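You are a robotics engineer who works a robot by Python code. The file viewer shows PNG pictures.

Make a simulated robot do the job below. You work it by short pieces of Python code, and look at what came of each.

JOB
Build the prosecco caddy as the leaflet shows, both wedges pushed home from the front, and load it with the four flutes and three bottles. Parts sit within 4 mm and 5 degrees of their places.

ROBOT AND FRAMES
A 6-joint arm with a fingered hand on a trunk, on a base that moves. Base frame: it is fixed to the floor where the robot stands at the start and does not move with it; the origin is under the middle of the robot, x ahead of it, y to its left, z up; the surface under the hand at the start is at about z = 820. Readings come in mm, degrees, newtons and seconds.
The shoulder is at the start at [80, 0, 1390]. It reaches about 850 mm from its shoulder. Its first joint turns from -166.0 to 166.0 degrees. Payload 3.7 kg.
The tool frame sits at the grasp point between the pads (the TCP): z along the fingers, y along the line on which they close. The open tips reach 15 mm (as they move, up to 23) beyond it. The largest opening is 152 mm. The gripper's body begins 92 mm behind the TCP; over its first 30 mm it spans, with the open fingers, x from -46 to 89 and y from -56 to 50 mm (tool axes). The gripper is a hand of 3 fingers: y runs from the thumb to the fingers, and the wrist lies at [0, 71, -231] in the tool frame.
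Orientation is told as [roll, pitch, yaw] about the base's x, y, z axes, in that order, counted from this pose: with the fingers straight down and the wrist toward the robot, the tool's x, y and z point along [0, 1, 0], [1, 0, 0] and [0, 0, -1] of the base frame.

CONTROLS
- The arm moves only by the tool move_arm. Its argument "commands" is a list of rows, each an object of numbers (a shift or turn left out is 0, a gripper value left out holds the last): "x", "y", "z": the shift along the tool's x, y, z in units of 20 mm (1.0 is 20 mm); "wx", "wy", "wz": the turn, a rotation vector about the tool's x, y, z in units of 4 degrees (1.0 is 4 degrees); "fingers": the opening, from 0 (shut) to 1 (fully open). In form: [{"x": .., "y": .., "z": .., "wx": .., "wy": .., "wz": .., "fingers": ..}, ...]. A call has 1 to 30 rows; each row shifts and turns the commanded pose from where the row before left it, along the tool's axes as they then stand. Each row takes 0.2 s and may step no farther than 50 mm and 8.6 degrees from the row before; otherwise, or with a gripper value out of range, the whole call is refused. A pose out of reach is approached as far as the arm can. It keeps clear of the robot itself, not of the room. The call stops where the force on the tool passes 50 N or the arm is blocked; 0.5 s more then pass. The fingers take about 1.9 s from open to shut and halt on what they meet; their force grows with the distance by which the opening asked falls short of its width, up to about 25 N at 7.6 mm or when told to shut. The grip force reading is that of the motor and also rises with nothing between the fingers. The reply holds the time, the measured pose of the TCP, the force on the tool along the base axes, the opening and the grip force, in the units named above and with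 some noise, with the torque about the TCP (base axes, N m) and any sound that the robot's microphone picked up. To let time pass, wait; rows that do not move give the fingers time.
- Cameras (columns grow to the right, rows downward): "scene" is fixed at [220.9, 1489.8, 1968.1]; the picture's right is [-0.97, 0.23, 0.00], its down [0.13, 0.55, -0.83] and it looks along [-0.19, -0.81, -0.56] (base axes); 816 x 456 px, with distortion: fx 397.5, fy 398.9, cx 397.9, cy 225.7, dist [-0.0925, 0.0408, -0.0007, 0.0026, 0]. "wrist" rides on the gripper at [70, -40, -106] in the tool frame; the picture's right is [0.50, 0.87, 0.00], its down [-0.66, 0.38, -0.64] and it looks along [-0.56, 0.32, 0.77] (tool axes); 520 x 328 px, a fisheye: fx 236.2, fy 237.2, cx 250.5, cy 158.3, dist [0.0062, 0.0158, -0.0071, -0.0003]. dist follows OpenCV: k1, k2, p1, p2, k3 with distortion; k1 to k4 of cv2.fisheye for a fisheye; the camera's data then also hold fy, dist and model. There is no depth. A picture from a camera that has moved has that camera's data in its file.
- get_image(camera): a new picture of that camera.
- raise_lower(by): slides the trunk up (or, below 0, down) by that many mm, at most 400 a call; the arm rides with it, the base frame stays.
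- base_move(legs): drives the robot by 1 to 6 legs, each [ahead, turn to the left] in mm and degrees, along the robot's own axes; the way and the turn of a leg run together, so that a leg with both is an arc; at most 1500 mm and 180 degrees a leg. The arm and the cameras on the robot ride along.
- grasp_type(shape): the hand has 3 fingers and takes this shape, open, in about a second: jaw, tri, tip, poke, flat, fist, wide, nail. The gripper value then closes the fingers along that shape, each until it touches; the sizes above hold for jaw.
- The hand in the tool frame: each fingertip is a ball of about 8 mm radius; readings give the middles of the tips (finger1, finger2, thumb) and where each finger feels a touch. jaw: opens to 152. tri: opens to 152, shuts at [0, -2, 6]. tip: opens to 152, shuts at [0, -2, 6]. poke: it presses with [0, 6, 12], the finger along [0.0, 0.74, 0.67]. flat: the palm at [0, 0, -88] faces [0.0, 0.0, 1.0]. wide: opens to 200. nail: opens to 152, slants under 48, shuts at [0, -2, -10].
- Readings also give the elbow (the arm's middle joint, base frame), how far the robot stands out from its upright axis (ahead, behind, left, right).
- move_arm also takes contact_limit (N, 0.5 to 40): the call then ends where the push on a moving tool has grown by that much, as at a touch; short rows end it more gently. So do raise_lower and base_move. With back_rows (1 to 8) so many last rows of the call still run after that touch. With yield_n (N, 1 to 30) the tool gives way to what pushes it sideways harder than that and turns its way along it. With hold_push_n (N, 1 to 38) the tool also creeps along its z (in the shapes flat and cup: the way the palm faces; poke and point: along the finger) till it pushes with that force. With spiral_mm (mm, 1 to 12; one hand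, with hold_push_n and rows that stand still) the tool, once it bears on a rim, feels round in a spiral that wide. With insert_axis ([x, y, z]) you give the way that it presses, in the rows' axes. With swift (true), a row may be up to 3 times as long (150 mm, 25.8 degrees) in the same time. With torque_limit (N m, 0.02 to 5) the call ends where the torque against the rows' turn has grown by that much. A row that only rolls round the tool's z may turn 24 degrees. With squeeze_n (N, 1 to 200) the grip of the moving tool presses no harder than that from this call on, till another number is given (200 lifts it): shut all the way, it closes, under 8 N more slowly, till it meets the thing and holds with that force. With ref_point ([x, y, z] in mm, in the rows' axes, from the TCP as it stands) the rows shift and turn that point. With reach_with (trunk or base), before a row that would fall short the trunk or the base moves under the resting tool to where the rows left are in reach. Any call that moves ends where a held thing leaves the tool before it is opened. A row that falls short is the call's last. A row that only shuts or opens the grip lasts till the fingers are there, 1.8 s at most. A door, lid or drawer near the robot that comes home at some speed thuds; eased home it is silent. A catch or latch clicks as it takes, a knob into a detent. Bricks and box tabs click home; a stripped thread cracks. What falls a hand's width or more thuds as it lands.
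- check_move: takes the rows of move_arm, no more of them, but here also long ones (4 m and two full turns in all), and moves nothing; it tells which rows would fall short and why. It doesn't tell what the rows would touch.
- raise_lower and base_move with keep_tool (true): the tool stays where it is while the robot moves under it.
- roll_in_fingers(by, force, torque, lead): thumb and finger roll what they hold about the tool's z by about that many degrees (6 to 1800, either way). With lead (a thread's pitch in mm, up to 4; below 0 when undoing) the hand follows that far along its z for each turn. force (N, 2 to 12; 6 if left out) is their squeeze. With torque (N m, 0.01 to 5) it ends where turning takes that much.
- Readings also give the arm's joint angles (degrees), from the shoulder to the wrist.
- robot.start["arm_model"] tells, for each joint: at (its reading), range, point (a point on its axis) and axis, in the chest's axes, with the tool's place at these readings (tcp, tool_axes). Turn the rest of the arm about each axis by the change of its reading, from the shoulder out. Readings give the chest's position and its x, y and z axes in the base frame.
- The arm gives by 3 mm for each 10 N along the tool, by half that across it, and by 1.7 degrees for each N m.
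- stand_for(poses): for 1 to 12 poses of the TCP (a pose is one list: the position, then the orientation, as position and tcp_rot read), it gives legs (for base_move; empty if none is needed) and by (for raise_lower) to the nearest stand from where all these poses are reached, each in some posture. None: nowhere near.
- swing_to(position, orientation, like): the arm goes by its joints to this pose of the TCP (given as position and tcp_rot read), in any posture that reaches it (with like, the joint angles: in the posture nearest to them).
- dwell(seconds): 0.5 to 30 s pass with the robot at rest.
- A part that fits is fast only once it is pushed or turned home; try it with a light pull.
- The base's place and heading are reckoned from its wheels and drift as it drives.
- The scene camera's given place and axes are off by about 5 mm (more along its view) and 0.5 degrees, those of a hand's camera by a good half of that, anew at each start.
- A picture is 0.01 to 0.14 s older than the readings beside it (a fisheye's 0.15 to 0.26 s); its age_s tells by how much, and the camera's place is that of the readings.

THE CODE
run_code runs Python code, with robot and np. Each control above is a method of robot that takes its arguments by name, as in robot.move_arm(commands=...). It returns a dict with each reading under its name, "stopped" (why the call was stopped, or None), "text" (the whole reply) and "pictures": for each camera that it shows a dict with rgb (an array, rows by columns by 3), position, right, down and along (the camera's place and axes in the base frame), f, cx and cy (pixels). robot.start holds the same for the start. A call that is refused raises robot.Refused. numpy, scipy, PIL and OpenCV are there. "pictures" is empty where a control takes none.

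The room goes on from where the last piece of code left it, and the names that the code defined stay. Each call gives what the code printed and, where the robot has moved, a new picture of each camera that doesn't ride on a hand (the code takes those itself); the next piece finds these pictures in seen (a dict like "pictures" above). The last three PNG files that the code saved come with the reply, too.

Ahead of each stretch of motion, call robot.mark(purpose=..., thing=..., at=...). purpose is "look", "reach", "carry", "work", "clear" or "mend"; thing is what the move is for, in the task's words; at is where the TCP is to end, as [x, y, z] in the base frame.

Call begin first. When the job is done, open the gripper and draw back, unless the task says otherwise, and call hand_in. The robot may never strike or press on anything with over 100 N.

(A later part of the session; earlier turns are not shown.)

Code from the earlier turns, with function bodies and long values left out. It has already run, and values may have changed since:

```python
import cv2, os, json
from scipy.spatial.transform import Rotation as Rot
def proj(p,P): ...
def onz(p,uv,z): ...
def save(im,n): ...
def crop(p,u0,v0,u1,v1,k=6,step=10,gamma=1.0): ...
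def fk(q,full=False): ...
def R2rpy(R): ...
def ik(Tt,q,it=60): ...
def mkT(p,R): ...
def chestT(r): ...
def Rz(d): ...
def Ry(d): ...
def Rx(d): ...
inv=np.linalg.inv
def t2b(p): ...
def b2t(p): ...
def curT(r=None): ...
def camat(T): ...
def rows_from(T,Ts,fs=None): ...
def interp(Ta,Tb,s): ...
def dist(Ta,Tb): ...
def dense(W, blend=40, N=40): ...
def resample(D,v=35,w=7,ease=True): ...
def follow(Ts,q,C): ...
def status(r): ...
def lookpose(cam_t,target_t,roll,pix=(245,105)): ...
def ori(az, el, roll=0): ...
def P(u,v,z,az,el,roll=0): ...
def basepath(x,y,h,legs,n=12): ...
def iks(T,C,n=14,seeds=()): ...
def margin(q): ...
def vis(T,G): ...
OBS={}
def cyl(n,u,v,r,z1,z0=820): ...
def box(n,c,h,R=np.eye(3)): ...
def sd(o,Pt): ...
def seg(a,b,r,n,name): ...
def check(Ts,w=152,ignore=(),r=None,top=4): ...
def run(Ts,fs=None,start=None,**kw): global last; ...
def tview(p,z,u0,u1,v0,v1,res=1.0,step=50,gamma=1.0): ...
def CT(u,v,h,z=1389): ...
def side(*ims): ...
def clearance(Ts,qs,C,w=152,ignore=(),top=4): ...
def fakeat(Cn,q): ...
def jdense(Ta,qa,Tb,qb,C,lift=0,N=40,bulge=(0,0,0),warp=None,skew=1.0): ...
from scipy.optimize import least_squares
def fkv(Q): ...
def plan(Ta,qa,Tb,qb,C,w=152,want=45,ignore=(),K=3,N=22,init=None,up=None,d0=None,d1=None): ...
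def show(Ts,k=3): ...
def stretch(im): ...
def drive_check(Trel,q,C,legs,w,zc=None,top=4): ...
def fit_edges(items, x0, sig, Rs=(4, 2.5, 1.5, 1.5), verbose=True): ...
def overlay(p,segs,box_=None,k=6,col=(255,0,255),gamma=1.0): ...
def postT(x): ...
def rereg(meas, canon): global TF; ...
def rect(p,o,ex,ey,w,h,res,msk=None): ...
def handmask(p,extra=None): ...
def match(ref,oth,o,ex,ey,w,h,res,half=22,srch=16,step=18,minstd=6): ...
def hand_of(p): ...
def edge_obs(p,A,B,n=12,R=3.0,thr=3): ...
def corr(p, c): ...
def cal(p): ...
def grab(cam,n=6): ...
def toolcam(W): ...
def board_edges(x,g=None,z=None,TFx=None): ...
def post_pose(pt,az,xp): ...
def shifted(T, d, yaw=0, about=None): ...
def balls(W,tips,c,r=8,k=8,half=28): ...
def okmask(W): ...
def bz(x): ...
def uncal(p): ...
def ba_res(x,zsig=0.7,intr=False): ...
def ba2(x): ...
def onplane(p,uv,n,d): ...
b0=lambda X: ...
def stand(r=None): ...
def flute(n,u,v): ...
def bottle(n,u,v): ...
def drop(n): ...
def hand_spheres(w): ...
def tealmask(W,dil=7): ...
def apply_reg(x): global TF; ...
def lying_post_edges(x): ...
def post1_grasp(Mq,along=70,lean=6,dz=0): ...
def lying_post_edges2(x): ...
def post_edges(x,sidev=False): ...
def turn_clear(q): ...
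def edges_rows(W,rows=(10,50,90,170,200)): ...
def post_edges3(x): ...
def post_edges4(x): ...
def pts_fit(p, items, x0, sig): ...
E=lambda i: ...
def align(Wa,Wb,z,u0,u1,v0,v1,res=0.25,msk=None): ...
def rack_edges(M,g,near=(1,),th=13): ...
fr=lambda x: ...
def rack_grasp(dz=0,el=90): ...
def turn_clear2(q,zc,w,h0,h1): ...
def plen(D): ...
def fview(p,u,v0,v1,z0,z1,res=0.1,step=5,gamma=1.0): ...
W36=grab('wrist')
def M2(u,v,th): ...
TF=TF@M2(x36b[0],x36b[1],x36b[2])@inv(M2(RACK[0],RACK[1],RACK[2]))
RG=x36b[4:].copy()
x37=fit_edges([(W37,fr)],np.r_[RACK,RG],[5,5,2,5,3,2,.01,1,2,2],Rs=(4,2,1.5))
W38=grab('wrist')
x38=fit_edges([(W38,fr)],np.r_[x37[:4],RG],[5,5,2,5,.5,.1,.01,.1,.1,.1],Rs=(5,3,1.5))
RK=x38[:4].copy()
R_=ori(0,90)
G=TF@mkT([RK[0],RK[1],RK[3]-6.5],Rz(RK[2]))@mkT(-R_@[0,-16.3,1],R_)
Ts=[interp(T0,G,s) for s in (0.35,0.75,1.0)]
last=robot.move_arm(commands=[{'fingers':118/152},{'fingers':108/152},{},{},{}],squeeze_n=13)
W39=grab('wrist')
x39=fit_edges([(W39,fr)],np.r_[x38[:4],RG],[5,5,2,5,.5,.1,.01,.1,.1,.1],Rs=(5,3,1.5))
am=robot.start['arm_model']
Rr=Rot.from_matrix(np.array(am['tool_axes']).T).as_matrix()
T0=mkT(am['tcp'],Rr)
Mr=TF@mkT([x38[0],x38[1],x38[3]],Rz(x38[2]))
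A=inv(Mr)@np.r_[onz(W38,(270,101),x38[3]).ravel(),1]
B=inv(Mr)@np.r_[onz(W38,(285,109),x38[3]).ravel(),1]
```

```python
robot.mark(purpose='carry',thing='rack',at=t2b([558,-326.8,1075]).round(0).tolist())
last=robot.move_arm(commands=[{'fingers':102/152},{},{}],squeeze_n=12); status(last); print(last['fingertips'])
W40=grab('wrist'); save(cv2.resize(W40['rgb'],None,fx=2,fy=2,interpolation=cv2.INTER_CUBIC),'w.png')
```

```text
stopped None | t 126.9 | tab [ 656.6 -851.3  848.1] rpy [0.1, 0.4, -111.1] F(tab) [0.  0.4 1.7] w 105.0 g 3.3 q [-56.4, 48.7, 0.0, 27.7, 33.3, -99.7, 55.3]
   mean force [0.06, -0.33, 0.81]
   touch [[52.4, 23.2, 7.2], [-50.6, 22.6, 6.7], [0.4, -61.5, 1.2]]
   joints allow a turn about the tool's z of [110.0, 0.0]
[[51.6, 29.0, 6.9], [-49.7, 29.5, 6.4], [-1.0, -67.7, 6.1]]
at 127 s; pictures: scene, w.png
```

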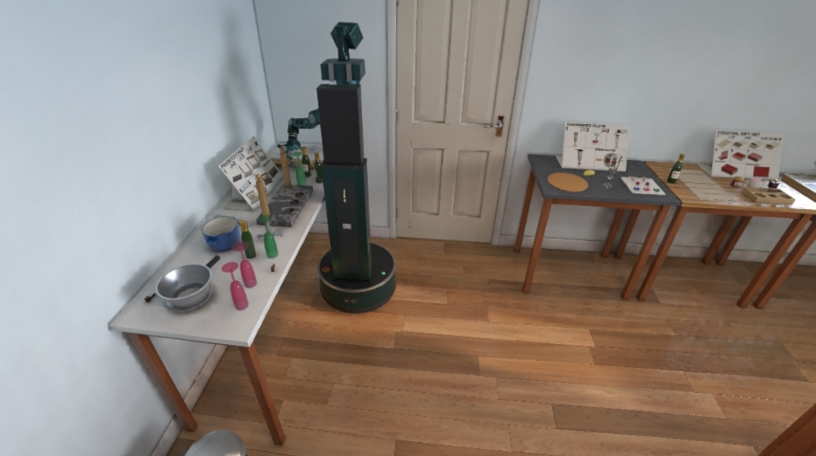

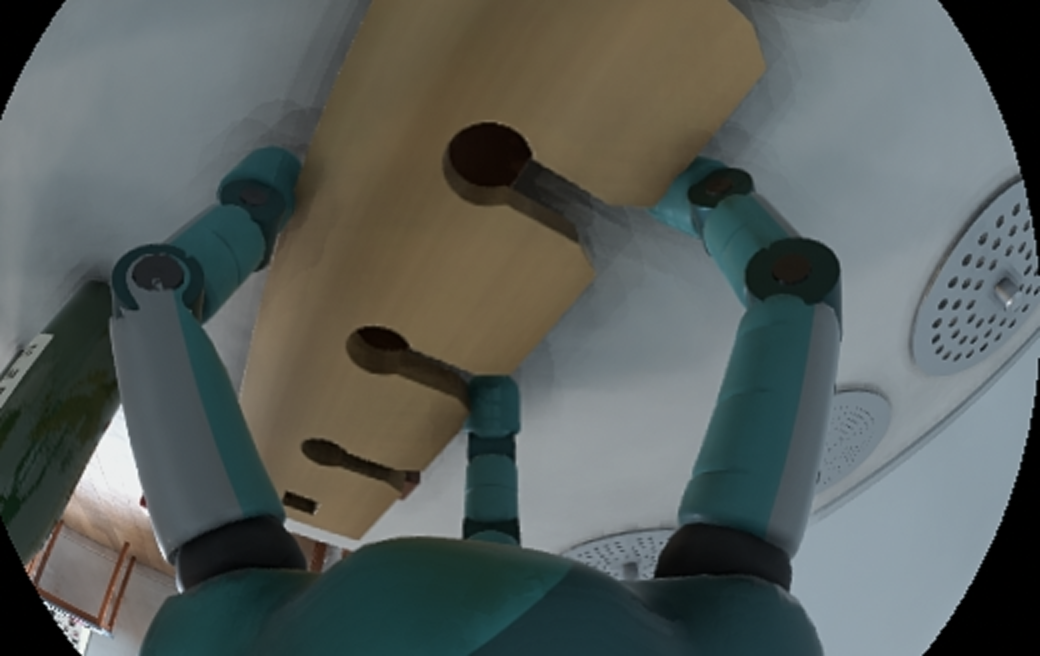

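```python
last=robot.move_arm(commands=[{'fingers':95/152},{},{}],squeeze_n=12); status(last); print(last['fingertips'])
W40=grab('wrist'); save(cv2.resize(W40['rgb'],None,fx=2,fy=2,interpolation=cv2.INTER_CUBIC),'w.png')
```

```text
stopped None | t 128.9 | tab [ 656.5 -851.3  848.1] rpy [0.0, 0.2, -111.4] F(tab) [1.7 0.3 1.4] w 94.2 g 4.7 q [-56.4, 48.4, 0.0, 28.5, 33.2, -99.8, 56.0]
   mean force [0.91, 0.17, 0.91]
   touch [[49.5, 23.0, 7.6], [-49.5, 22.1, -2.6], [0.1, -60.9, 2.3]]
   joints allow a turn about the tool's z of [110.0, 0.0]
[[49.9, 29.5, 6.9], [-36.2, 20.4, 6.1], [-0.4, -67.3, 5.9]]
at 129 s; pictures: scene, w.png
```

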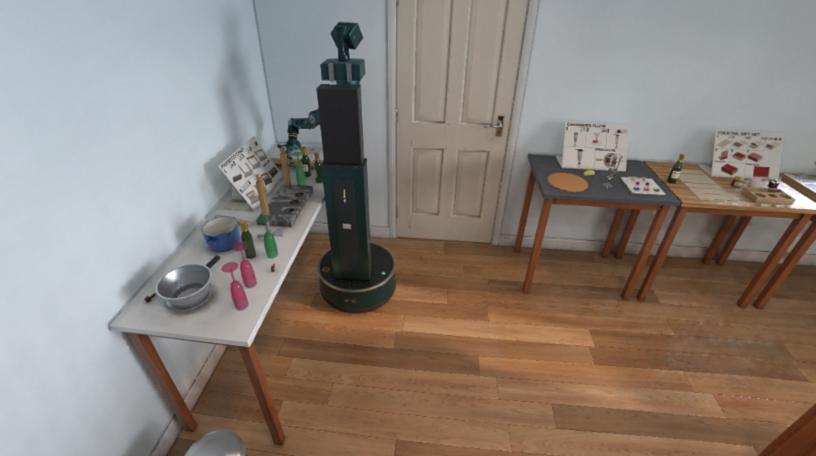

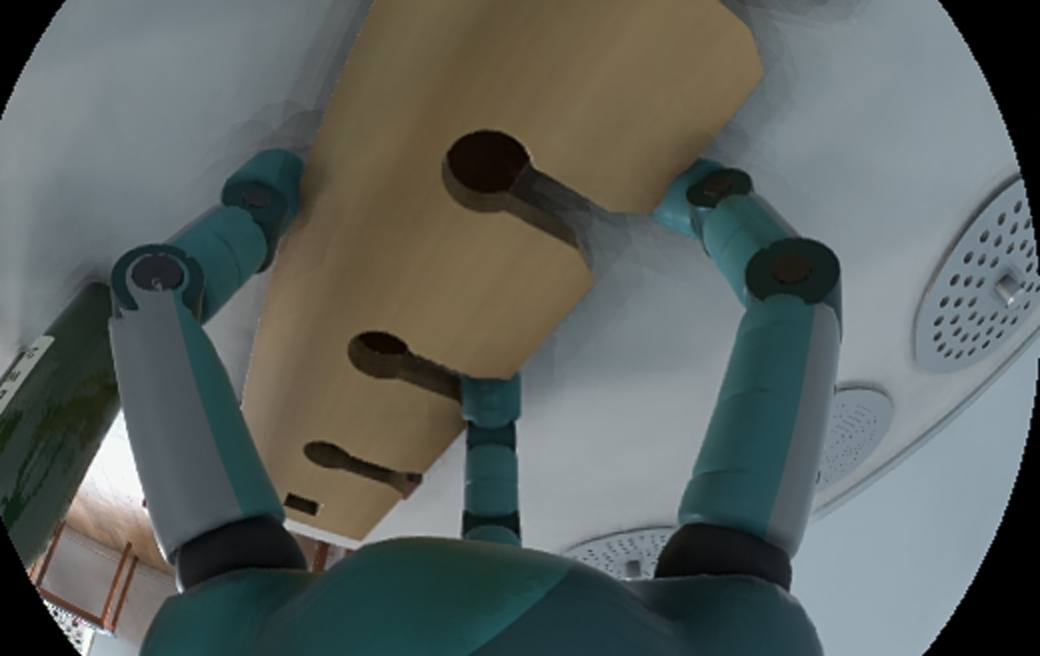

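```python
last=robot.move_arm(commands=[{'fingers':86/152},{},{}],squeeze_n=10); status(last); print(last['fingertips'])
W40=grab('wrist'); save(cv2.resize(W40['rgb'],None,fx=2,fy=2,interpolation=cv2.INTER_CUBIC),'w.png')
```

```text
stopped None | t 129.7 | tab [ 654.2 -851.7  849.9] rpy [-0.3, -0.1, -111.4] F(tab) [-0.4 -0.5  0.7] w 93.8 g 10.3 q [-56.5, 48.1, 0.0, 29.2, 33.1, -100.2, 56.3]
   mean force [1.34, -0.19, 0.55]
   touch [[49.7, 22.9, 7.5], [-52.6, 23.4, -2.4], [-0.2, -61.2, 2.0]]
   joints allow a turn about the tool's z of [110.0, 0.0]
[[49.9, 29.5, 6.9], [-38.1, 21.8, 6.5], [-0.4, -67.3, 5.9]]
at 130 s; pictures: scene, w.png
```

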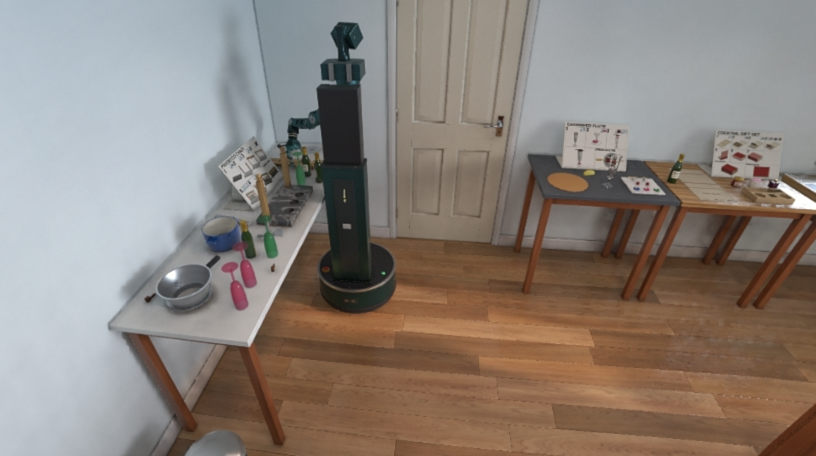

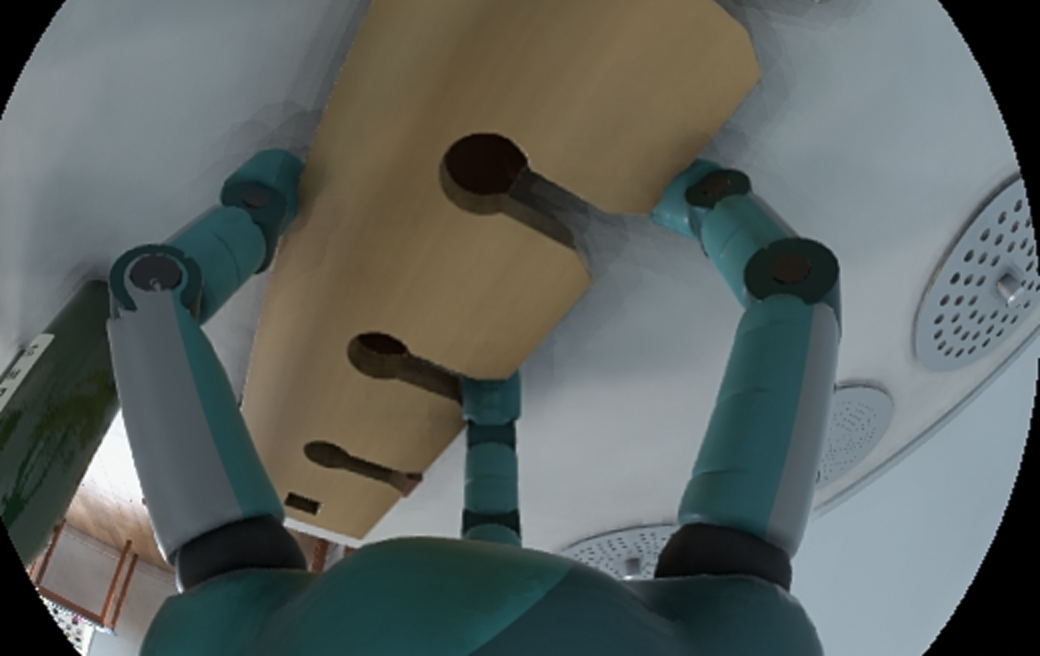

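```python
Tc=curT(); Ts=[shifted(Tc,[0,0,z]) for z in (4,12,24,38,48)]
run(Ts); print(last['fingertips'])
W41=grab('wrist'); W41['_ok']=tealmask(W41)
def rack_in_tool(x): return mkT(x[:3],Rot.from_rotvec(x[3:6],degrees=True).as_matrix()@ori(0,90).T)
Wt=toolcam(W41); Wt['_ok']=W41['_ok']
frt=lambda x:rack_edges(rack_in_tool(x),RG)
xr=fit_edges([(Wt,frt)],[-4,-18,-5,0,0,0],[5,5,5,4,4,3],Rs=(5,3,2,1.5))
save(overlay(Wt,frt(xr),box_=(0,0,520,328),k=2),'o.png')
```

```text
stopped None | t 131.2 | tab [ 654.2 -851.9  897.4] rpy [0.0, 0.1, -111.2] F(tab) [ 0.4 -0.1 -2.3] w 93.1 g 9.9 q [-56.4, 43.7, 0.0, 49.0, 35.9, -112.9, 65.1]
   touch [[49.2, 22.9, 5.8], [-40.1, 20.5, 7.9], [0.5, -57.2, 5.2]]
   joints allow a turn about the tool's z of [110.0, -10.0]
[[49.2, 27.9, 6.8], [-37.6, 21.6, 6.6], [-0.3, -63.7, 6.4]]
fit [ -4.97 -18.36  -2.61   2.33   0.96  -0.19] sd [0.21 0.14 0.34 0.55 0.12 0.08] rms px 0.62 n 31
at 131 s; pictures: scene, o.png
```

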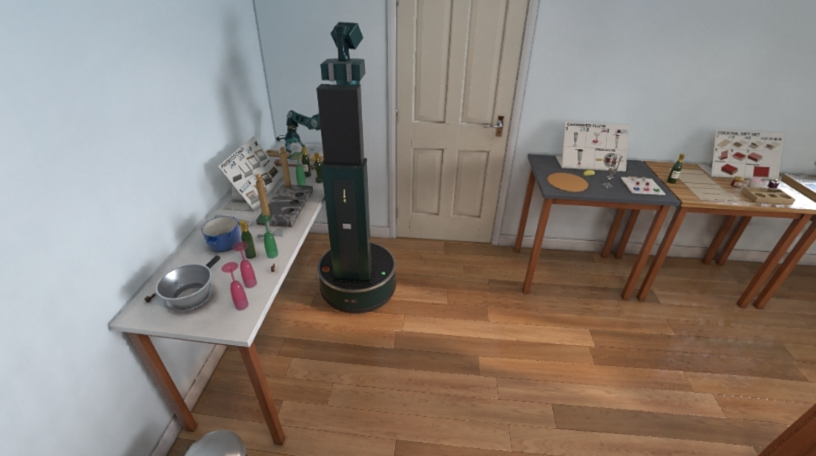

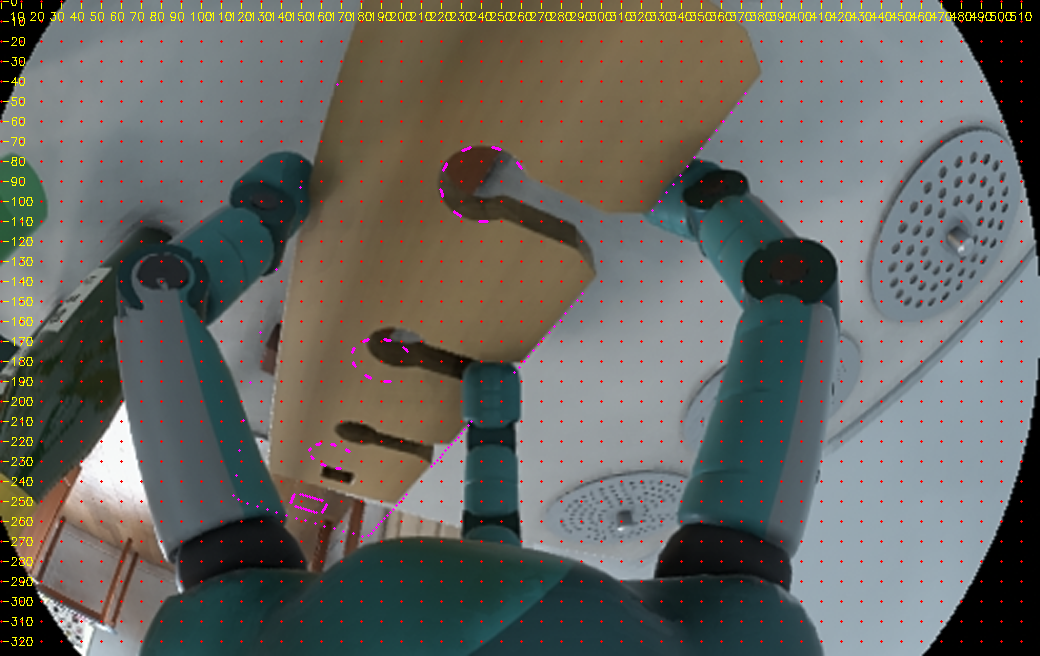

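```python
pp=[((35.4,0),(240,91)),((-35.4,0),(196,173)),((-106.3,0),(176,215.5)),((-165.4,0),(168,236.5)),((-192,-41.5),(195,252)),((93.3,-41.5),(379,35)),((22.4,-41.5),(297,135))]
def rs(x): 
    M=rack_in_tool(x); return np.concatenate([proj(Wt,(M@[a[0],a[1],0,1])[None,:3]).ravel()-b for a,b in pp])
o=least_squares(rs,[-4,-18,-5,0,0,0]); print(o.x.round(2),o.fun.round(1))
xr=fit_edges([(Wt,frt)],o.x,[5,5,5,4,4,3],Rs=(3,2,1.5))
save(overlay(Wt,frt(xr),box_=(0,0,520,328),k=2),'o.png')
Mw=inv(TF)@curT()@rack_in_tool(xr)
print([(Mw@[a,b,-11.5,1])[:3].round(0).tolist() for a in(-192,192) for b in(-41,41)])
print({k:last[k] for k in last if 'torque' in k})
```

```text
[ -3.86 -17.19   0.53   4.2    6.97  -3.5 ] [ 0.  -0.5  1.  -0.1  0.3  0.3 -1.4  0.5  0.7 -0.9 -0.  -0.2 -0.6  0.9]
fit [ -4.46 -16.53   0.51   2.59   7.28  -3.86] sd [0.41 0.16 0.45 0.46 0.1  0.08] rms px 0.47 n 53
[[464.0, -888.0, 859.0], [458.0, -806.0, 863.0], [844.0, -863.0, 908.0], [838.0, -781.0, 912.0]]
{'ft_torque': [-0.02, 0.02, 0.02]}
at 131 s; pictures: o.png
```

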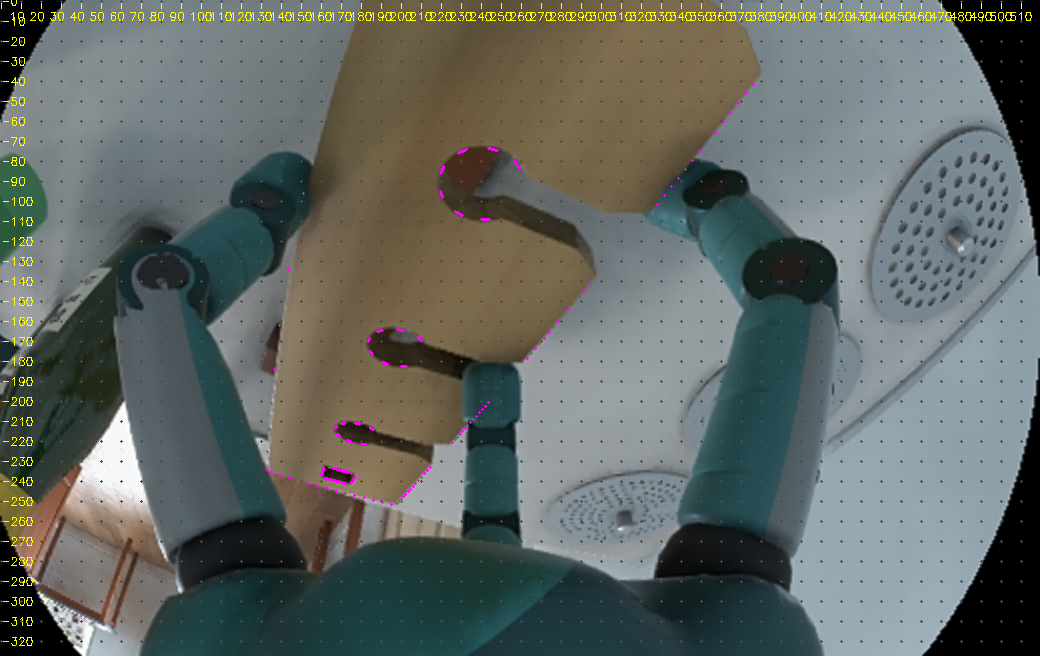

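```python
robot.mark(purpose='mend',thing='rack',at=t2b([654,-850,850]).round(0).tolist())
Mtar=TF@mkT([654.5,-833,853.5],Rz(-0.3))
Gd=Mtar@inv(rack_in_tool(xr))
Ts=resample(dense([curT(),shifted(Gd,[0,0,14]),Gd],blend=10),v=14,w=3)
qs=check(Ts,w=100,ignore=('rack',)); show(Ts,1)
assert min(q[3] for q in qs)>12 and len(Ts)<12
run(Ts)
last=robot.move_arm(commands=[{'fingers':142/152}],squeeze_n=10); status(last); print(last['fingertips'])
W42=grab('wrist'); W42['_ok']=tealmask(W42)
x42=fit_edges([(W42,fr)],np.r_[654.5,-833,-0.3,853.5,RG],[5,5,2,5,.5,.1,.01,.1,.1,.1],Rs=(6,4,2,1.5))
save(overlay(W42,fr(x42),box_=(0,0,520,328),k=2),'o.png')
```

```text
rows 6 ikerr 21.8 margin -9.0 maxdq 16.0 qend [-59.  55.   0.  16.  30. -95.  62.] [('table', (13, 'finger', 5)), ('column', (81, 'upper', 5)), ('bottleR2neck', (99, 'elbow', 0)), ('leaflet', (106, 'thumbbase', 5))]
[[655, -852, 894], [655, -851, 887], [657, -850, 878], [658, -850, 866], [658, -850, 858], [658, -850, 854]]
stopped None | t 132.7 | tab [ 657.3 -850.4  867. ] rpy [-7.1, -2.8, -114.9] F(tab) [ 0.2 -0.2 -2.9] w 93.0 g 10.0 q [-59.1, 56.7, 0.0, 15.0, 30.0, -95.4, 62.4]
   touch [[47.9, 22.1, 5.7], [-38.9, 19.6, 8.7], [0.2, -58.0, 5.6]]
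   out of reach, approached as far as the arm can row 5 (row 5: the arm is stretched; short by 9.0 mm and 0.0 degrees)
   joints allow a turn about the tool's z of [100.0, 0.0]
stopped None | t 134.3 | tab [ 657.4 -850.2  866.8] rpy [-7.1, -2.7, -115.0] F(tab) [ 0.2 -0.5  0.2] w 140.5 g 0.1 q [-59.1, 56.9, 0.0, 14.6, 30.1, -95.1, 62.2]
   mean force [-0.13, 0.24, -0.69]
   joints allow a turn about the tool's z of [100.0, 0.0]
[[69.3, 40.1, 5.7], [-69.1, 39.6, 5.9], [-0.5, -78.5, 5.9]]
fit [ 654.31 -834.33    3.    853.61  207.98   41.39  165.4     9.06   35.43  106.27] sd [0.39 0.08 0.05 0.28 1.13 0.12 0.01 0.12 0.1  0.1 ] rms px 0.45 n 65
at 134 s; pictures: scene, o.png
```

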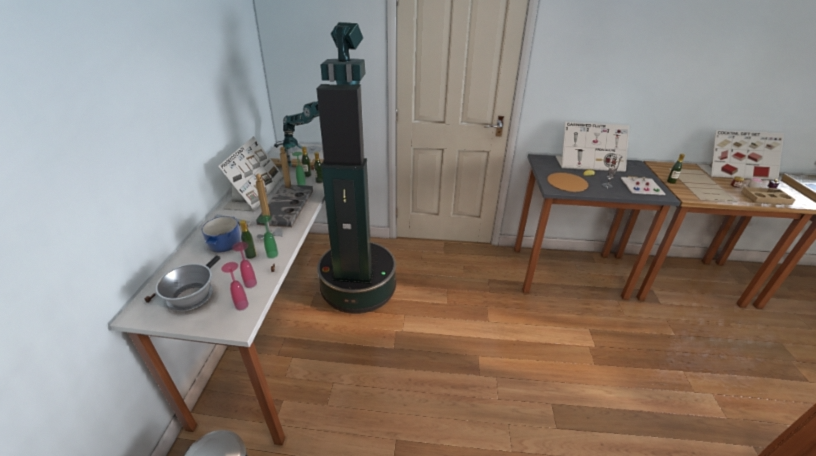

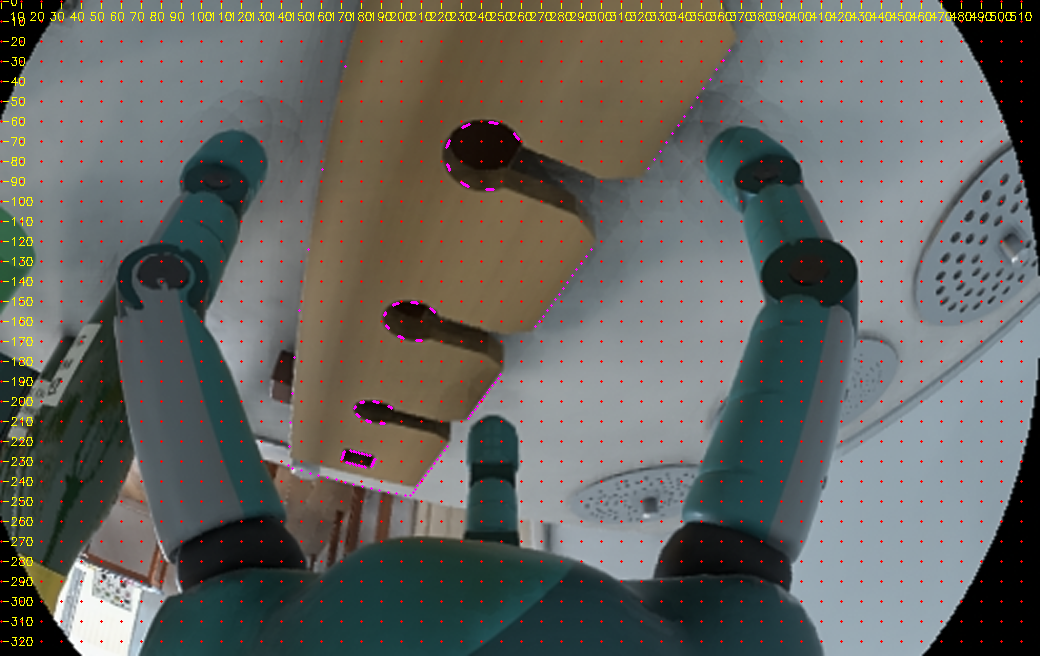

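```python
RG0=RG.copy()
def frx(x): return fr(np.r_[x,RG0])
x42=fit_edges([(W42,lambda x:[e for i,e in enumerate(frx(x)) if i!=2])],x42[:4],[5,5,2,5],Rs=(2,1.5))
RK=x42.copy()
R_=ori(0,90); G=TF@mkT([RK[0],RK[1],RK[3]],Rz(RK[2]))@mkT([-35.4,0,0],np.eye(3))@mkT(-R_@[0,-14.5,-5],R_)
Ts=resample(dense([curT(),shifted(G,[0,0,12]),G],blend=10),v=16,w=3)
qs=check(Ts,w=142,ignore=('rack',)); show(Ts,1)
print(robot.check_move(commands=rows_from(curT(),Ts))['text'])
```

```text
fit [ 653.89 -834.42    2.98  853.2 ] sd [0.28 0.07 0.04 0.15] rms px 0.46 n 61
rows 6 ikerr 0.0 margin 2.0 maxdq 14.0 qend [ -55.   38.    0.   50.   33. -112.   58.] [('table', (12, 'finger', 5)), ('bottleR2', (67, 'thumb', 5)), ('bottleR2neck', (80, 'thumb', 5)), ('column', (81, 'upper', 5))]
[[653, -850, 866], [645, -850, 865], [634, -851, 863], [624, -851, 860], [619, -851, 853], [619, -851, 848]]
every row is in reach
fingertips at the last pose, as now bent (base frame): [[319.0, -1074.0, 842.0], [188.0, -1030.0, 842.0], [291.0, -939.0, 842.0]]
at 134 s; pictures: scene
```

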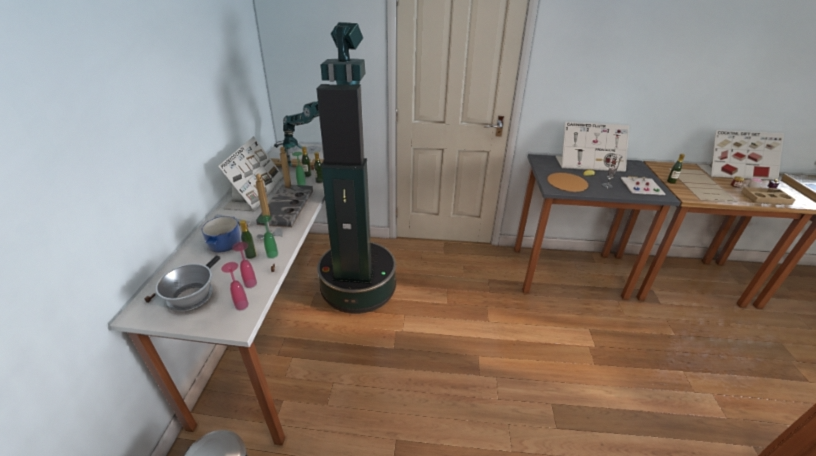

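```python
robot.mark(purpose='mend',thing='rack',at=G[:3,3].round(0).tolist())
run(Ts,[142/152]*len(Ts))
W43=grab('wrist'); W43['_ok']=tealmask(W43)
Wt=toolcam(W43); Wt['_ok']=W43['_ok']
frt=lambda x:[e for i,e in enumerate(rack_edges(rack_in_tool(x),RG0))]
xr=fit_edges([(Wt,frt)],[35.4,-14.5,-5,0,0,0],[5,5,5,1,1,3],Rs=(6,4,2,1.5))
save(overlay(Wt,frt(xr),box_=(0,0,520,328),k=2),'o.png')
```

```text
stopped None | t 135.9 | tab [ 618.3 -850.1  848.4] rpy [0.0, 0.1, -108.7] F(tab) [ 0.2  0.9 -0.1] w 140.9 g 0.0 q [-54.5, 37.8, 0.0, 49.8, 33.1, -111.2, 57.9]
   joints allow a turn about the tool's z of [110.0, -230.0]
fit [ 35.51 -14.09  -4.17  -0.07   0.04  -0.1 ] sd [0.14 0.12 0.23 0.34 0.09 0.07] rms px 0.5 n 55
at 136 s; pictures: scene, o.png
```

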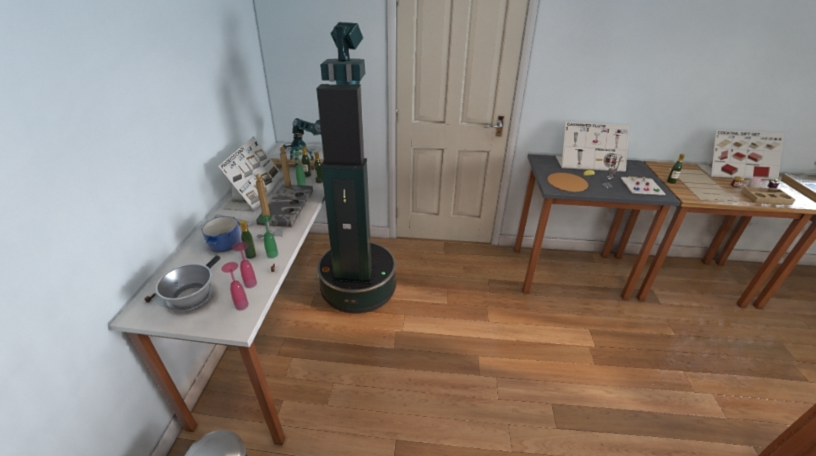

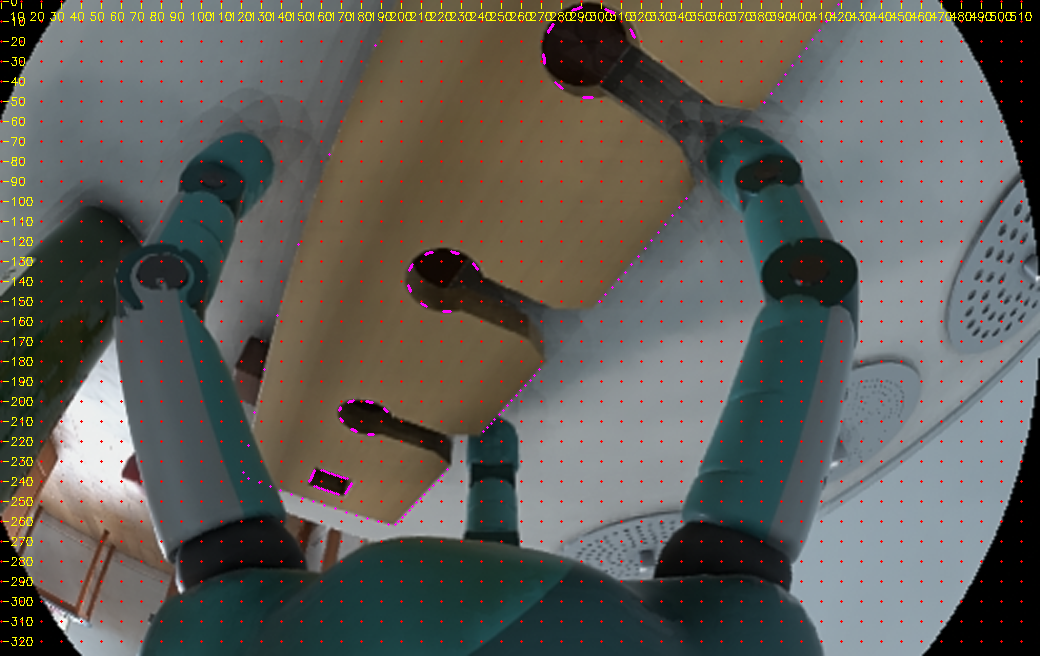

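```python
last=robot.move_arm(commands=[{'fingers':118/152},{'fingers':98/152},{},{},{}],squeeze_n=12); status(last); print(last['fingertips'])
W44=grab('wrist'); W44['_ok']=tealmask(W44)
Wt=toolcam(W44); Wt['_ok']=W44['_ok']
xr=fit_edges([(Wt,frt)],[35.4,-17,-5,0,0,0],[5,5,5,1,1,3],Rs=(6,4,2,1.5))
save(overlay(Wt,frt(xr),box_=(0,0,520,328),k=2),'o.png')
```

```text
stopped None | t 138.6 | tab [ 618.2 -850.2  848.3] rpy [0.1, 0.2, -108.7] F(tab) [ 0.3 -0.3  0. ] w 101.9 g 12.3 q [-54.5, 37.8, 0.0, 49.7, 33.2, -111.2, 57.9]
   mean force [-0.17, -0.55, -0.05]
   touch [[48.2, 22.6, 6.9], [-48.8, 21.8, 7.4], [-0.3, -62.1, 0.9]]
   joints allow a turn about the tool's z of [110.0, -230.0]
[[48.9, 28.3, 6.9], [-49.0, 28.0, 7.5], [0.1, -68.9, 5.8]]
fit [ 34.25 -19.97  -4.29  -0.03  -0.12   0.55] sd [0.14 0.13 0.23 0.4  0.09 0.06] rms px 0.41 n 43
at 139 s; pictures: scene, o.png
```

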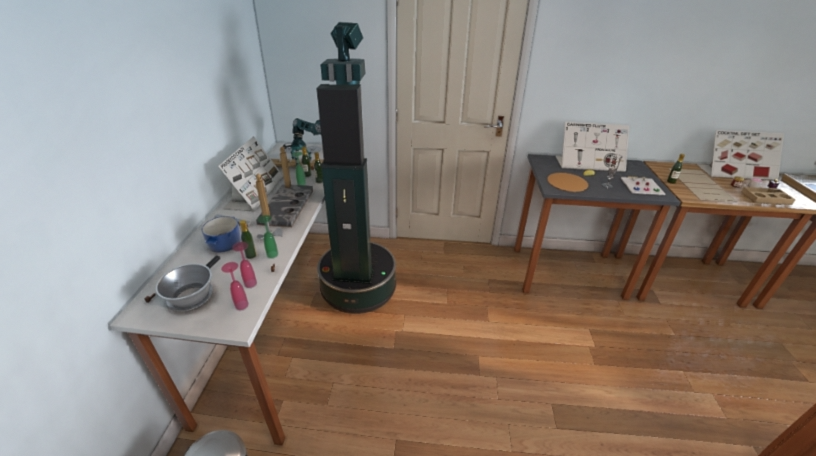

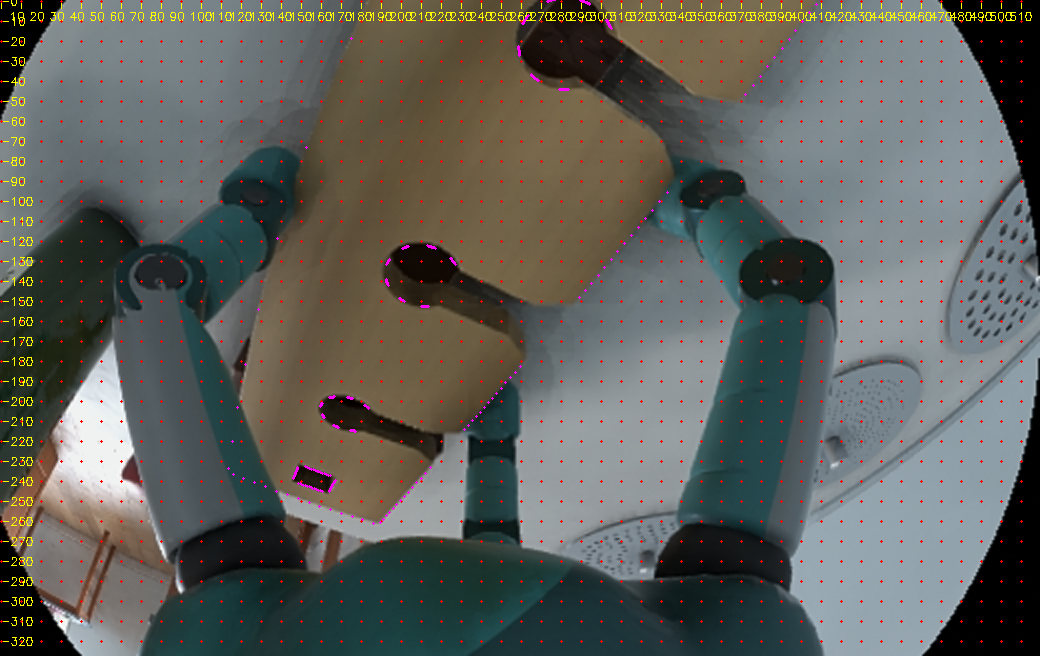

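```python
robot.mark(purpose='carry',thing='rack',at=t2b([555,-292,1075]).round(0).tolist())
last=robot.raise_lower(by=35); status(last); print(last['fingertips'])
W45=grab('wrist'); W45['_ok']=tealmask(W45)
Wt=toolcam(W45); Wt['_ok']=W45['_ok']
xr=fit_edges([(Wt,frt)],xr,[5,5,5,3,3,3],Rs=(6,4,2,1.5))
save(overlay(Wt,frt(xr),box_=(0,0,520,328),k=2),'o.png')
```

```text
stopped None | t 139.7 | tab [ 618.6 -851.   882.3] rpy [-0.2, 0.0, -108.6] F(tab) [ 1.   0.5 -2.4] w 100.9 g 11.4 q [-54.7, 37.8, 0.0, 49.8, 33.0, -111.2, 58.1]
   touch [[48.3, 21.6, 7.3], [-48.7, 21.8, 7.2], [-0.1, -62.4, 1.3]]
[[47.3, 28.7, 7.5], [-49.0, 28.0, 7.5], [0.1, -68.9, 5.8]]
fit [ 34.82 -20.1   -3.21   0.97  -1.37   0.39] sd [0.29 0.14 0.25 0.51 0.09 0.08] rms px 0.64 n 42
at 140 s; pictures: scene, o.png
```

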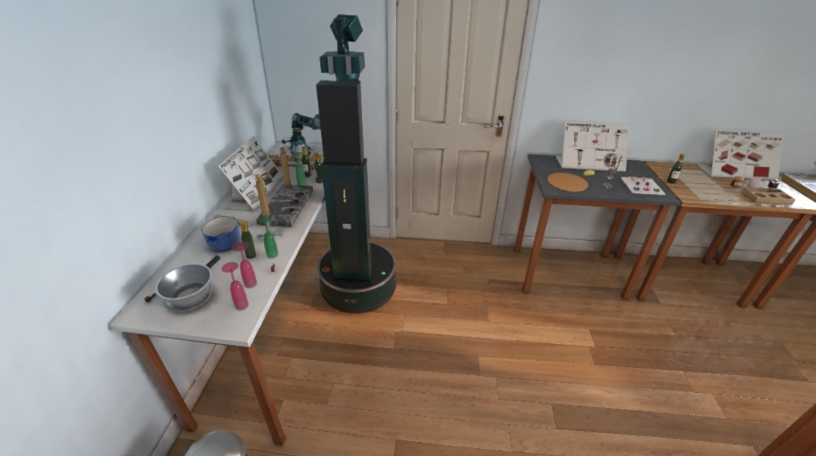

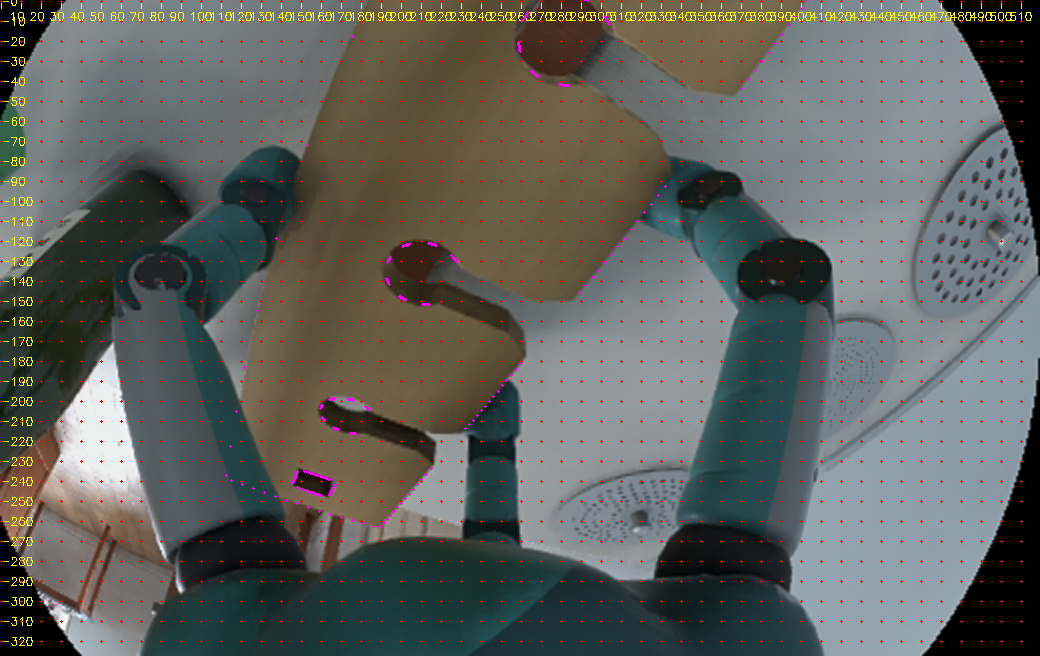

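```python
Hr=rack_in_tool(xr)
HELD=[((Hr@[a,b,-6,1])[:3],12,'rack') for a in np.linspace(-182,182,11) for b in(-31,0,31)]
drop('rack'); box('rackstand',[655,-834,831],[160,48,11])
def rack_at(dz=0,du=0,dv=0,yaw=0): return TF@mkT([575.1+du,-326.8+dv,1080+dz],Rz(-90+yaw))@inv(Hr)
print(OBS['postL'],OBS['postR'],OBS['leaflet'], stand())
for v in(-150,-80,-20,50):
  for h in(-90,-60):
    for z in(1420,1500):
        C=CT(215,v,h,z); T=rack_at(0)
        for q in iks(T,C,6,seeds=[[-40,20,0,90,0,-80,150]]):
            qs,es=follow([rack_at(30),rack_at(70)],q,C)
            print(v,h,z,q.round(0),round(margin(q)),round(margin(qs[-1])),es.max().round(1),clearance([T],[q],C,101,ignore=('postL','postR'),top=2))
```

```text
('b', array([ 575.05897738, -161.39589137,  985.        ]), array([ 13.5,  13.5, 130. ]), array([[1., 0., 0.],
       [0., 1., 0.],
       [0., 0., 1.]])) ('b', array([ 575.05897738, -492.15183197,  985.        ]), array([ 13.5,  13.5, 130. ]), array([[1., 0., 0.],
       [0., 1., 0.],
       [0., 0., 1.]])) ('b', array([ 760., -467.,  955.]), array([  4., 208., 152.]), array([[ 0.86949493,  0.        ,  0.49394187],
       [ 0.        ,  1.        ,  0.        ],
       [-0.49394187,  0.        ,  0.86949493]])) [ 215.7 -557.   -89.6 1407.3]
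-150 -90 1500 [-78.   4.   0. 127.   7. -93. 170.] 2 0 0.0 [('fluteGRfoot', (61, 'rack', 0)), ('column', (83, 'upper', 0))]
-150 -60 1420 [ -44.   10.    0.  143.   10. -115.  170.] 0 0 117.4 [('fluteGRfoot', (61, 'rack', 0)), ('column', (81, 'upper', 0))]
-150 -60 1500 [-44.  -2.   0. 134.   9. -94. 167.] 5 2 0.0 [('fluteGRfoot', (61, 'rack', 0)), ('column', (85, 'upper', 0))]
-80 -90 1420 [ -65.   17.    0.  131.   16. -111.  165.] 4 0 64.7 [('fluteGRfoot', (61, 'rack', 0)), ('column', (81, 'upper', 0))]
-80 -90 1500 [-65.   7.   0. 123.  15. -93. 160.] 12 6 0.0 [('fluteGRfoot', (61, 'rack', 0)), ('column', (87, 'upper', 0))]
-80 -60 1420 [ -29.   13.    0.  138.   20. -114.  163.] 1 0 99.5 [('fluteGRfoot', (61, 'rack', 0)), ('column', (81, 'upper', 0))]
-80 -60 1500 [-29.   3.   0. 129.  18. -96. 156.] 16 3 0.0 [('fluteGRfoot', (61, 'rack', 0)), ('column', (87, 'upper', 0))]
-20 -90 1420 [ -56.   21.    0.  125.   22. -110.  158.] 5 0 44.9 [('fluteGRfoot', (61, 'rack', 0)), ('column', (81, 'upper', 0))]
-20 -90 1500 [-56.  12.   0. 117.  20. -94. 152.] 20 7 0.0 [('fluteGRfoot', (61, 'rack', 0)), ('column', (87, 'upper', 0))]
-20 -60 1420 [ -20.   18.    0.  130.   26. -113.  156.] 2 0 71.5 [('fluteGRfoot', (61, 'rack', 0)), ('column', (81, 'upper', 0))]
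-20 -60 1500 [-20.   8.   0. 122.  24. -97. 149.] 18 4 0.0 [('fluteGRfoot', (61, 'rack', 0)), ('column', (87, 'upper', 0))]
50 -90 1420 [ -47.   26.    0.  114.   26. -107.  151.] 8 0 20.2 [('fluteGRfoot', (61, 'rack', 0)), ('column', (81, 'upper', 0))]
50 -90 1500 [-47.  18.   0. 107.  25. -93. 144.] 22 9 0.0 [('fluteGRfoot', (61, 'rack', 0)), ('column', (87, 'upper', 0))]
50 -60 1420 [ -11.   24.    0.  119.   30. -111.  149.] 4 0 42.1 [('fluteGRfoot', (61, 'rack', 0)), ('column', (81, 'upper', 0))]
50 -60 1500 [-11.  15.   0. 111.  28. -97. 141.] 18 6 0.0 [('fluteGRfoot', (61, 'rack', 0)), ('column', (87, 'upper', 0))]
at 140 s; pictures: none, as the robot has not moved
```

```python
print('table corner',b2t(onz(W36,(357,70),821)),'right edge',b2t(onz(W36,(320,225),821)))
okm=tealmask(W45,5).astype(np.uint8)
pl=np.array([(Hr@[a,b,c,1])[:3] for c in(0,) for a,b in [(t,43) for t in np.linspace(-194,100,30)]+[(t,-43) for t in np.linspace(140,-194,30)]])
cv2.fillPoly(okm,[proj(Wt,pl).round().astype(np.int32)],0)
dm=cv2.distanceTransform(np.pad(okm,1),cv2.DIST_L2,3)[1:-1,1:-1]
def visd(T,pts):
    p=camat(T); m=proj(p,np.array([t2b(a) for a in pts])); 
    return [float(dm[int(b),int(a)]) if 0<=a<520 and 0<=b<328 else 0 for a,b in m], m
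C1=CT(215,30,-90,1525); out=[]
for yaw in(0,15,30,45,60):
  for du in(-60,-30,0,30,60,90):
    for dv in(-150,-100,-50,0,50,100):
        T=rack_at(75,du,dv,yaw); d,m=visd(T,[[575,-161.4,1095],[575,-492.2,1095]])
        if min(d)>3:
            q,e=ik(inv(C1)@T,[-47,18,0,107,25,-93,130]); out.append((round(min(d)),yaw,du,dv,m.round().tolist(),round(margin(q)),round(e)))
for o in sorted(out,reverse=True)[:14]: print(o)
save(okm*255,'m.png')
```

```text
table corner [[  945.8986606  -1183.16375313   821.        ]] right edge [[  546.53449902 -1206.27085021   821.        ]]
(40, 60, 0, 0, [[54.0, 74.0], [436.0, 72.0]], 0, 79)
(31, 60, -30, 0, [[45.0, 41.0], [445.0, 41.0]], 0, 99)
(25, 60, 0, 50, [[98.0, 64.0], [468.0, 81.0]], 0, 80)
(24, 60, 90, -100, [[29.0, 157.0], [319.0, 153.0]], 6, 0)
(20, 60, 30, 0, [[65.0, 104.0], [426.0, 102.0]], 0, 58)
(18, 60, -30, 50, [[90.0, 27.0], [477.0, 53.0]], 0, 100)
(9, 60, 60, -100, [[18.0, 137.0], [325.0, 125.0]], 0, 3)
(9, 60, 30, -50, [[32.0, 110.0], [385.0, 97.0]], 0, 49)
(9, 45, 0, 0, [[74.0, 116.0], [444.0, 25.0]], 0, 37)
(8, 60, 0, -50, [[21.0, 83.0], [394.0, 63.0]], 0, 71)
(8, 45, 0, -50, [[46.0, 131.0], [398.0, 27.0]], 0, 31)
(7, 60, -60, 0, [[38.0, 7.0], [453.0, 8.0]], 0, 120)
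(7, 0, 90, -100, [[210.0, 254.0], [392.0, 49.0]], 27, 0)
(4, 0, 90, -50, [[225.0, 239.0], [427.0, 3.0]], 24, 0)
at 140 s; pictures: m.png
```

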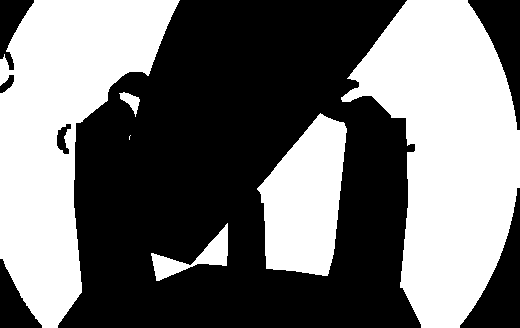

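```python
box('wallR',[600,-1225,1200],[600,50,1200])
last=robot.raise_lower(by=120); status(last); print(stand())
Ta=curT(); Tb=rack_at(72,80,-900+326.8)
mid=interp(Ta,Tb,0.45); mid[2,3]=Ta[2,3]+0.62*(Tb[2,3]-Ta[2,3])
Ts=resample(dense([Ta,mid,Tb],blend=80),v=22,w=6.5); qs=check(Ts,w=101,top=5); show(Ts,2); print(qs[:,5].round(0))
print(robot.check_move(commands=rows_from(Ta,Ts))['text'])
drive_check(inv(chestT(last))@Tb,qs[-1],chestT(last),[[-490,0]],101,top=6)
W46=grab('wrist'); W46['_ok']=tealmask(W46)
Wt=toolcam(W46); Wt['_ok']=W46['_ok']
xr=fit_edges([(Wt,frt)],xr,[5,5,5,3,3,3],Rs=(4,2,1.5))
```

```text
stopped None | t 141.1 | tab [ 618.5 -850.7  954.3] rpy [-0.1, 0.0, -108.6] F(tab) [ 0.9  0.8 -2.3] w 101.0 g 11.0 q [-54.7, 37.9, 0.0, 49.5, 33.0, -111.0, 58.0]
   touch [[48.1, 22.7, 6.6], [-47.9, 22.4, 7.5], [0.0, -61.7, 1.9]]
   out of reach, approached as far as the arm can row 1
[ 216.4 -555.7  -89.6 1478.7]
rows 17 ikerr 0.0 margin 2.0 maxdq 8.0 qend [ -57.   33.    0.  105.   20. -102.  157.] [('bottleR2neck', (24, 'rack', 5)), ('bottleR2', (45, 'rack', 2)), ('wallR', (81, 'rack', 16)), ('column', (82, 'upper', 0)), ('wall', (89, 'rack', 3))]
[[619, -851, 961], [621, -853, 992], [623, -855, 1027], [625, -857, 1058], [627, -859, 1083], [629, -861, 1104], [632, -863, 1122], [634, -864, 1140], [635, -865, 1148]]
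[-112. -113. -113. -113. -113. -112. -111. -109. -108. -107. -105. -104. -103. -103. -102. -102. -102.]
every row is in reach
fingertips at the last pose, as now bent (base frame): [[232.0, -1069.0, 1143.0], [266.0, -979.0, 1141.0], [339.0, -1058.0, 1142.0]]
drive end [213. -66. -90.] [('postR', (22, 'finger', -90)), ('colU', (42, '', -90)), ('postL', (58, 'rack', -90)), ('column', (82, 'upper', -90)), ('fluteGRfoot', (118, 'finger', -90)), ('wallR', (130, 'rack', -90))]
fit [ 34.24 -20.42  -3.42   0.01  -1.05   0.27] sd [0.17 0.13 0.29 0.5  0.1  0.07] rms px 0.6 n 42
at 141 s; pictures: scene
```

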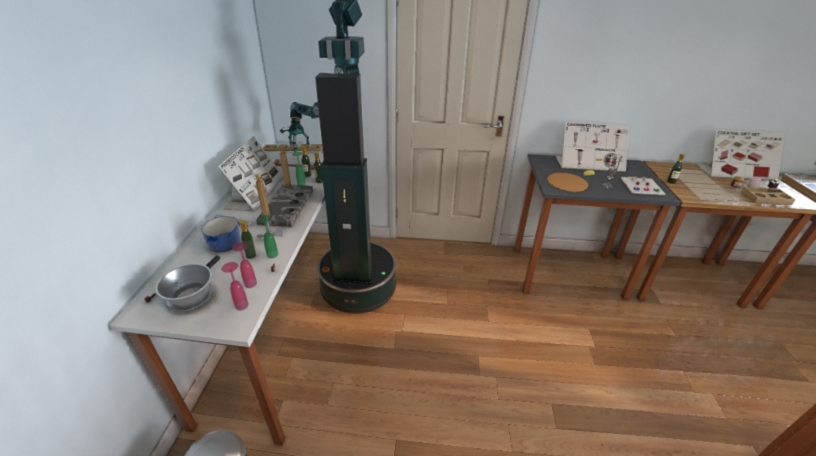

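```python
Tb=rack_at(74,84,-900+326.8)
mid=interp(Ta,Tb,0.36); mid=shifted(mid,[22,-18,0]); mid[2,3]=Ta[2,3]+0.6*(Tb[2,3]-Ta[2,3])
Ts=resample(dense([Ta,mid,Tb],blend=90),v=22,w=6.5); qs=check(Ts,w=101,top=5); show(Ts,2); print(qs[:,5].round(0))
print(robot.check_move(commands=rows_from(Ta,Ts))['text'])
C1=drive_check(inv(chestT(last))@Tb,qs[-1],chestT(last),[[-520,0]],101,top=6)
Tb1=C1@inv(chestT(last))@Tb
print(visd(Tb1,[[575,-161.4,1095],[575,-492.2,1095]]))
T2=resample(dense([Tb1,rack_at(55),rack_at(0)],blend=15),v=20); q2=check(T2,101,ignore=('postL','postR'),r=fakeat(C1,qs[-1])); print(q2[:,5:].round(0).tolist())
```

```text
rows 17 ikerr 0.0 margin 2.0 maxdq 8.0 qend [ -57.   33.    0.  104.   19. -102.  157.] [('bottleR2neck', (37, 'rack', 4)), ('bottleR2', (52, 'rack', 1)), ('wall', (74, 'rack', 4)), ('wallR', (80, 'rack', 14)), ('column', (82, 'upper', 0))]
[[621, -852, 962], [629, -859, 997], [638, -866, 1037], [643, -870, 1067], [644, -871, 1091], [643, -870, 1109], [642, -868, 1126], [640, -866, 1142], [639, -865, 1150]]
[-112. -113. -113. -113. -112. -111. -110. -108. -107. -106. -104. -103. -102. -102. -102. -102. -102.]
every row is in reach
fingertips at the last pose, as now bent (base frame): [[235.0, -1071.0, 1145.0], [269.0, -981.0, 1143.0], [342.0, -1060.0, 1144.0]]
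drive end [213. -36. -90.] [('postR', (25, 'finger', -90)), ('postL', (42, 'rack', -90)), ('colU', (42, '', -90)), ('column', (82, 'upper', -90)), ('fluteGRfoot', (120, 'finger', -90)), ('wallR', (133, 'rack', -90))]
([2.738600015640259, 0], array([[217.31060946, 238.86865152],
       [418.95988775,  -2.03326725]]))
rows 10 ikerr 0.0 margin 7.0 maxdq 4.0 qend [-58.  13.   0. 121.  19. -98. 156.] [('fluteGRfoot', (61, 'rack', 9)), ('column', (82, 'upper', 0)), ('fluteGRstem', (90, 'rack', 9)), ('fluteGR', (125, 'rack', 9))]
[[-103.0, 157.0], [-104.0, 158.0], [-105.0, 158.0], [-107.0, 159.0], [-108.0, 159.0], [-108.0, 160.0], [-105.0, 158.0], [-102.0, 157.0], [-99.0, 156.0], [-98.0, 156.0]]
at 141 s; pictures: scene
```

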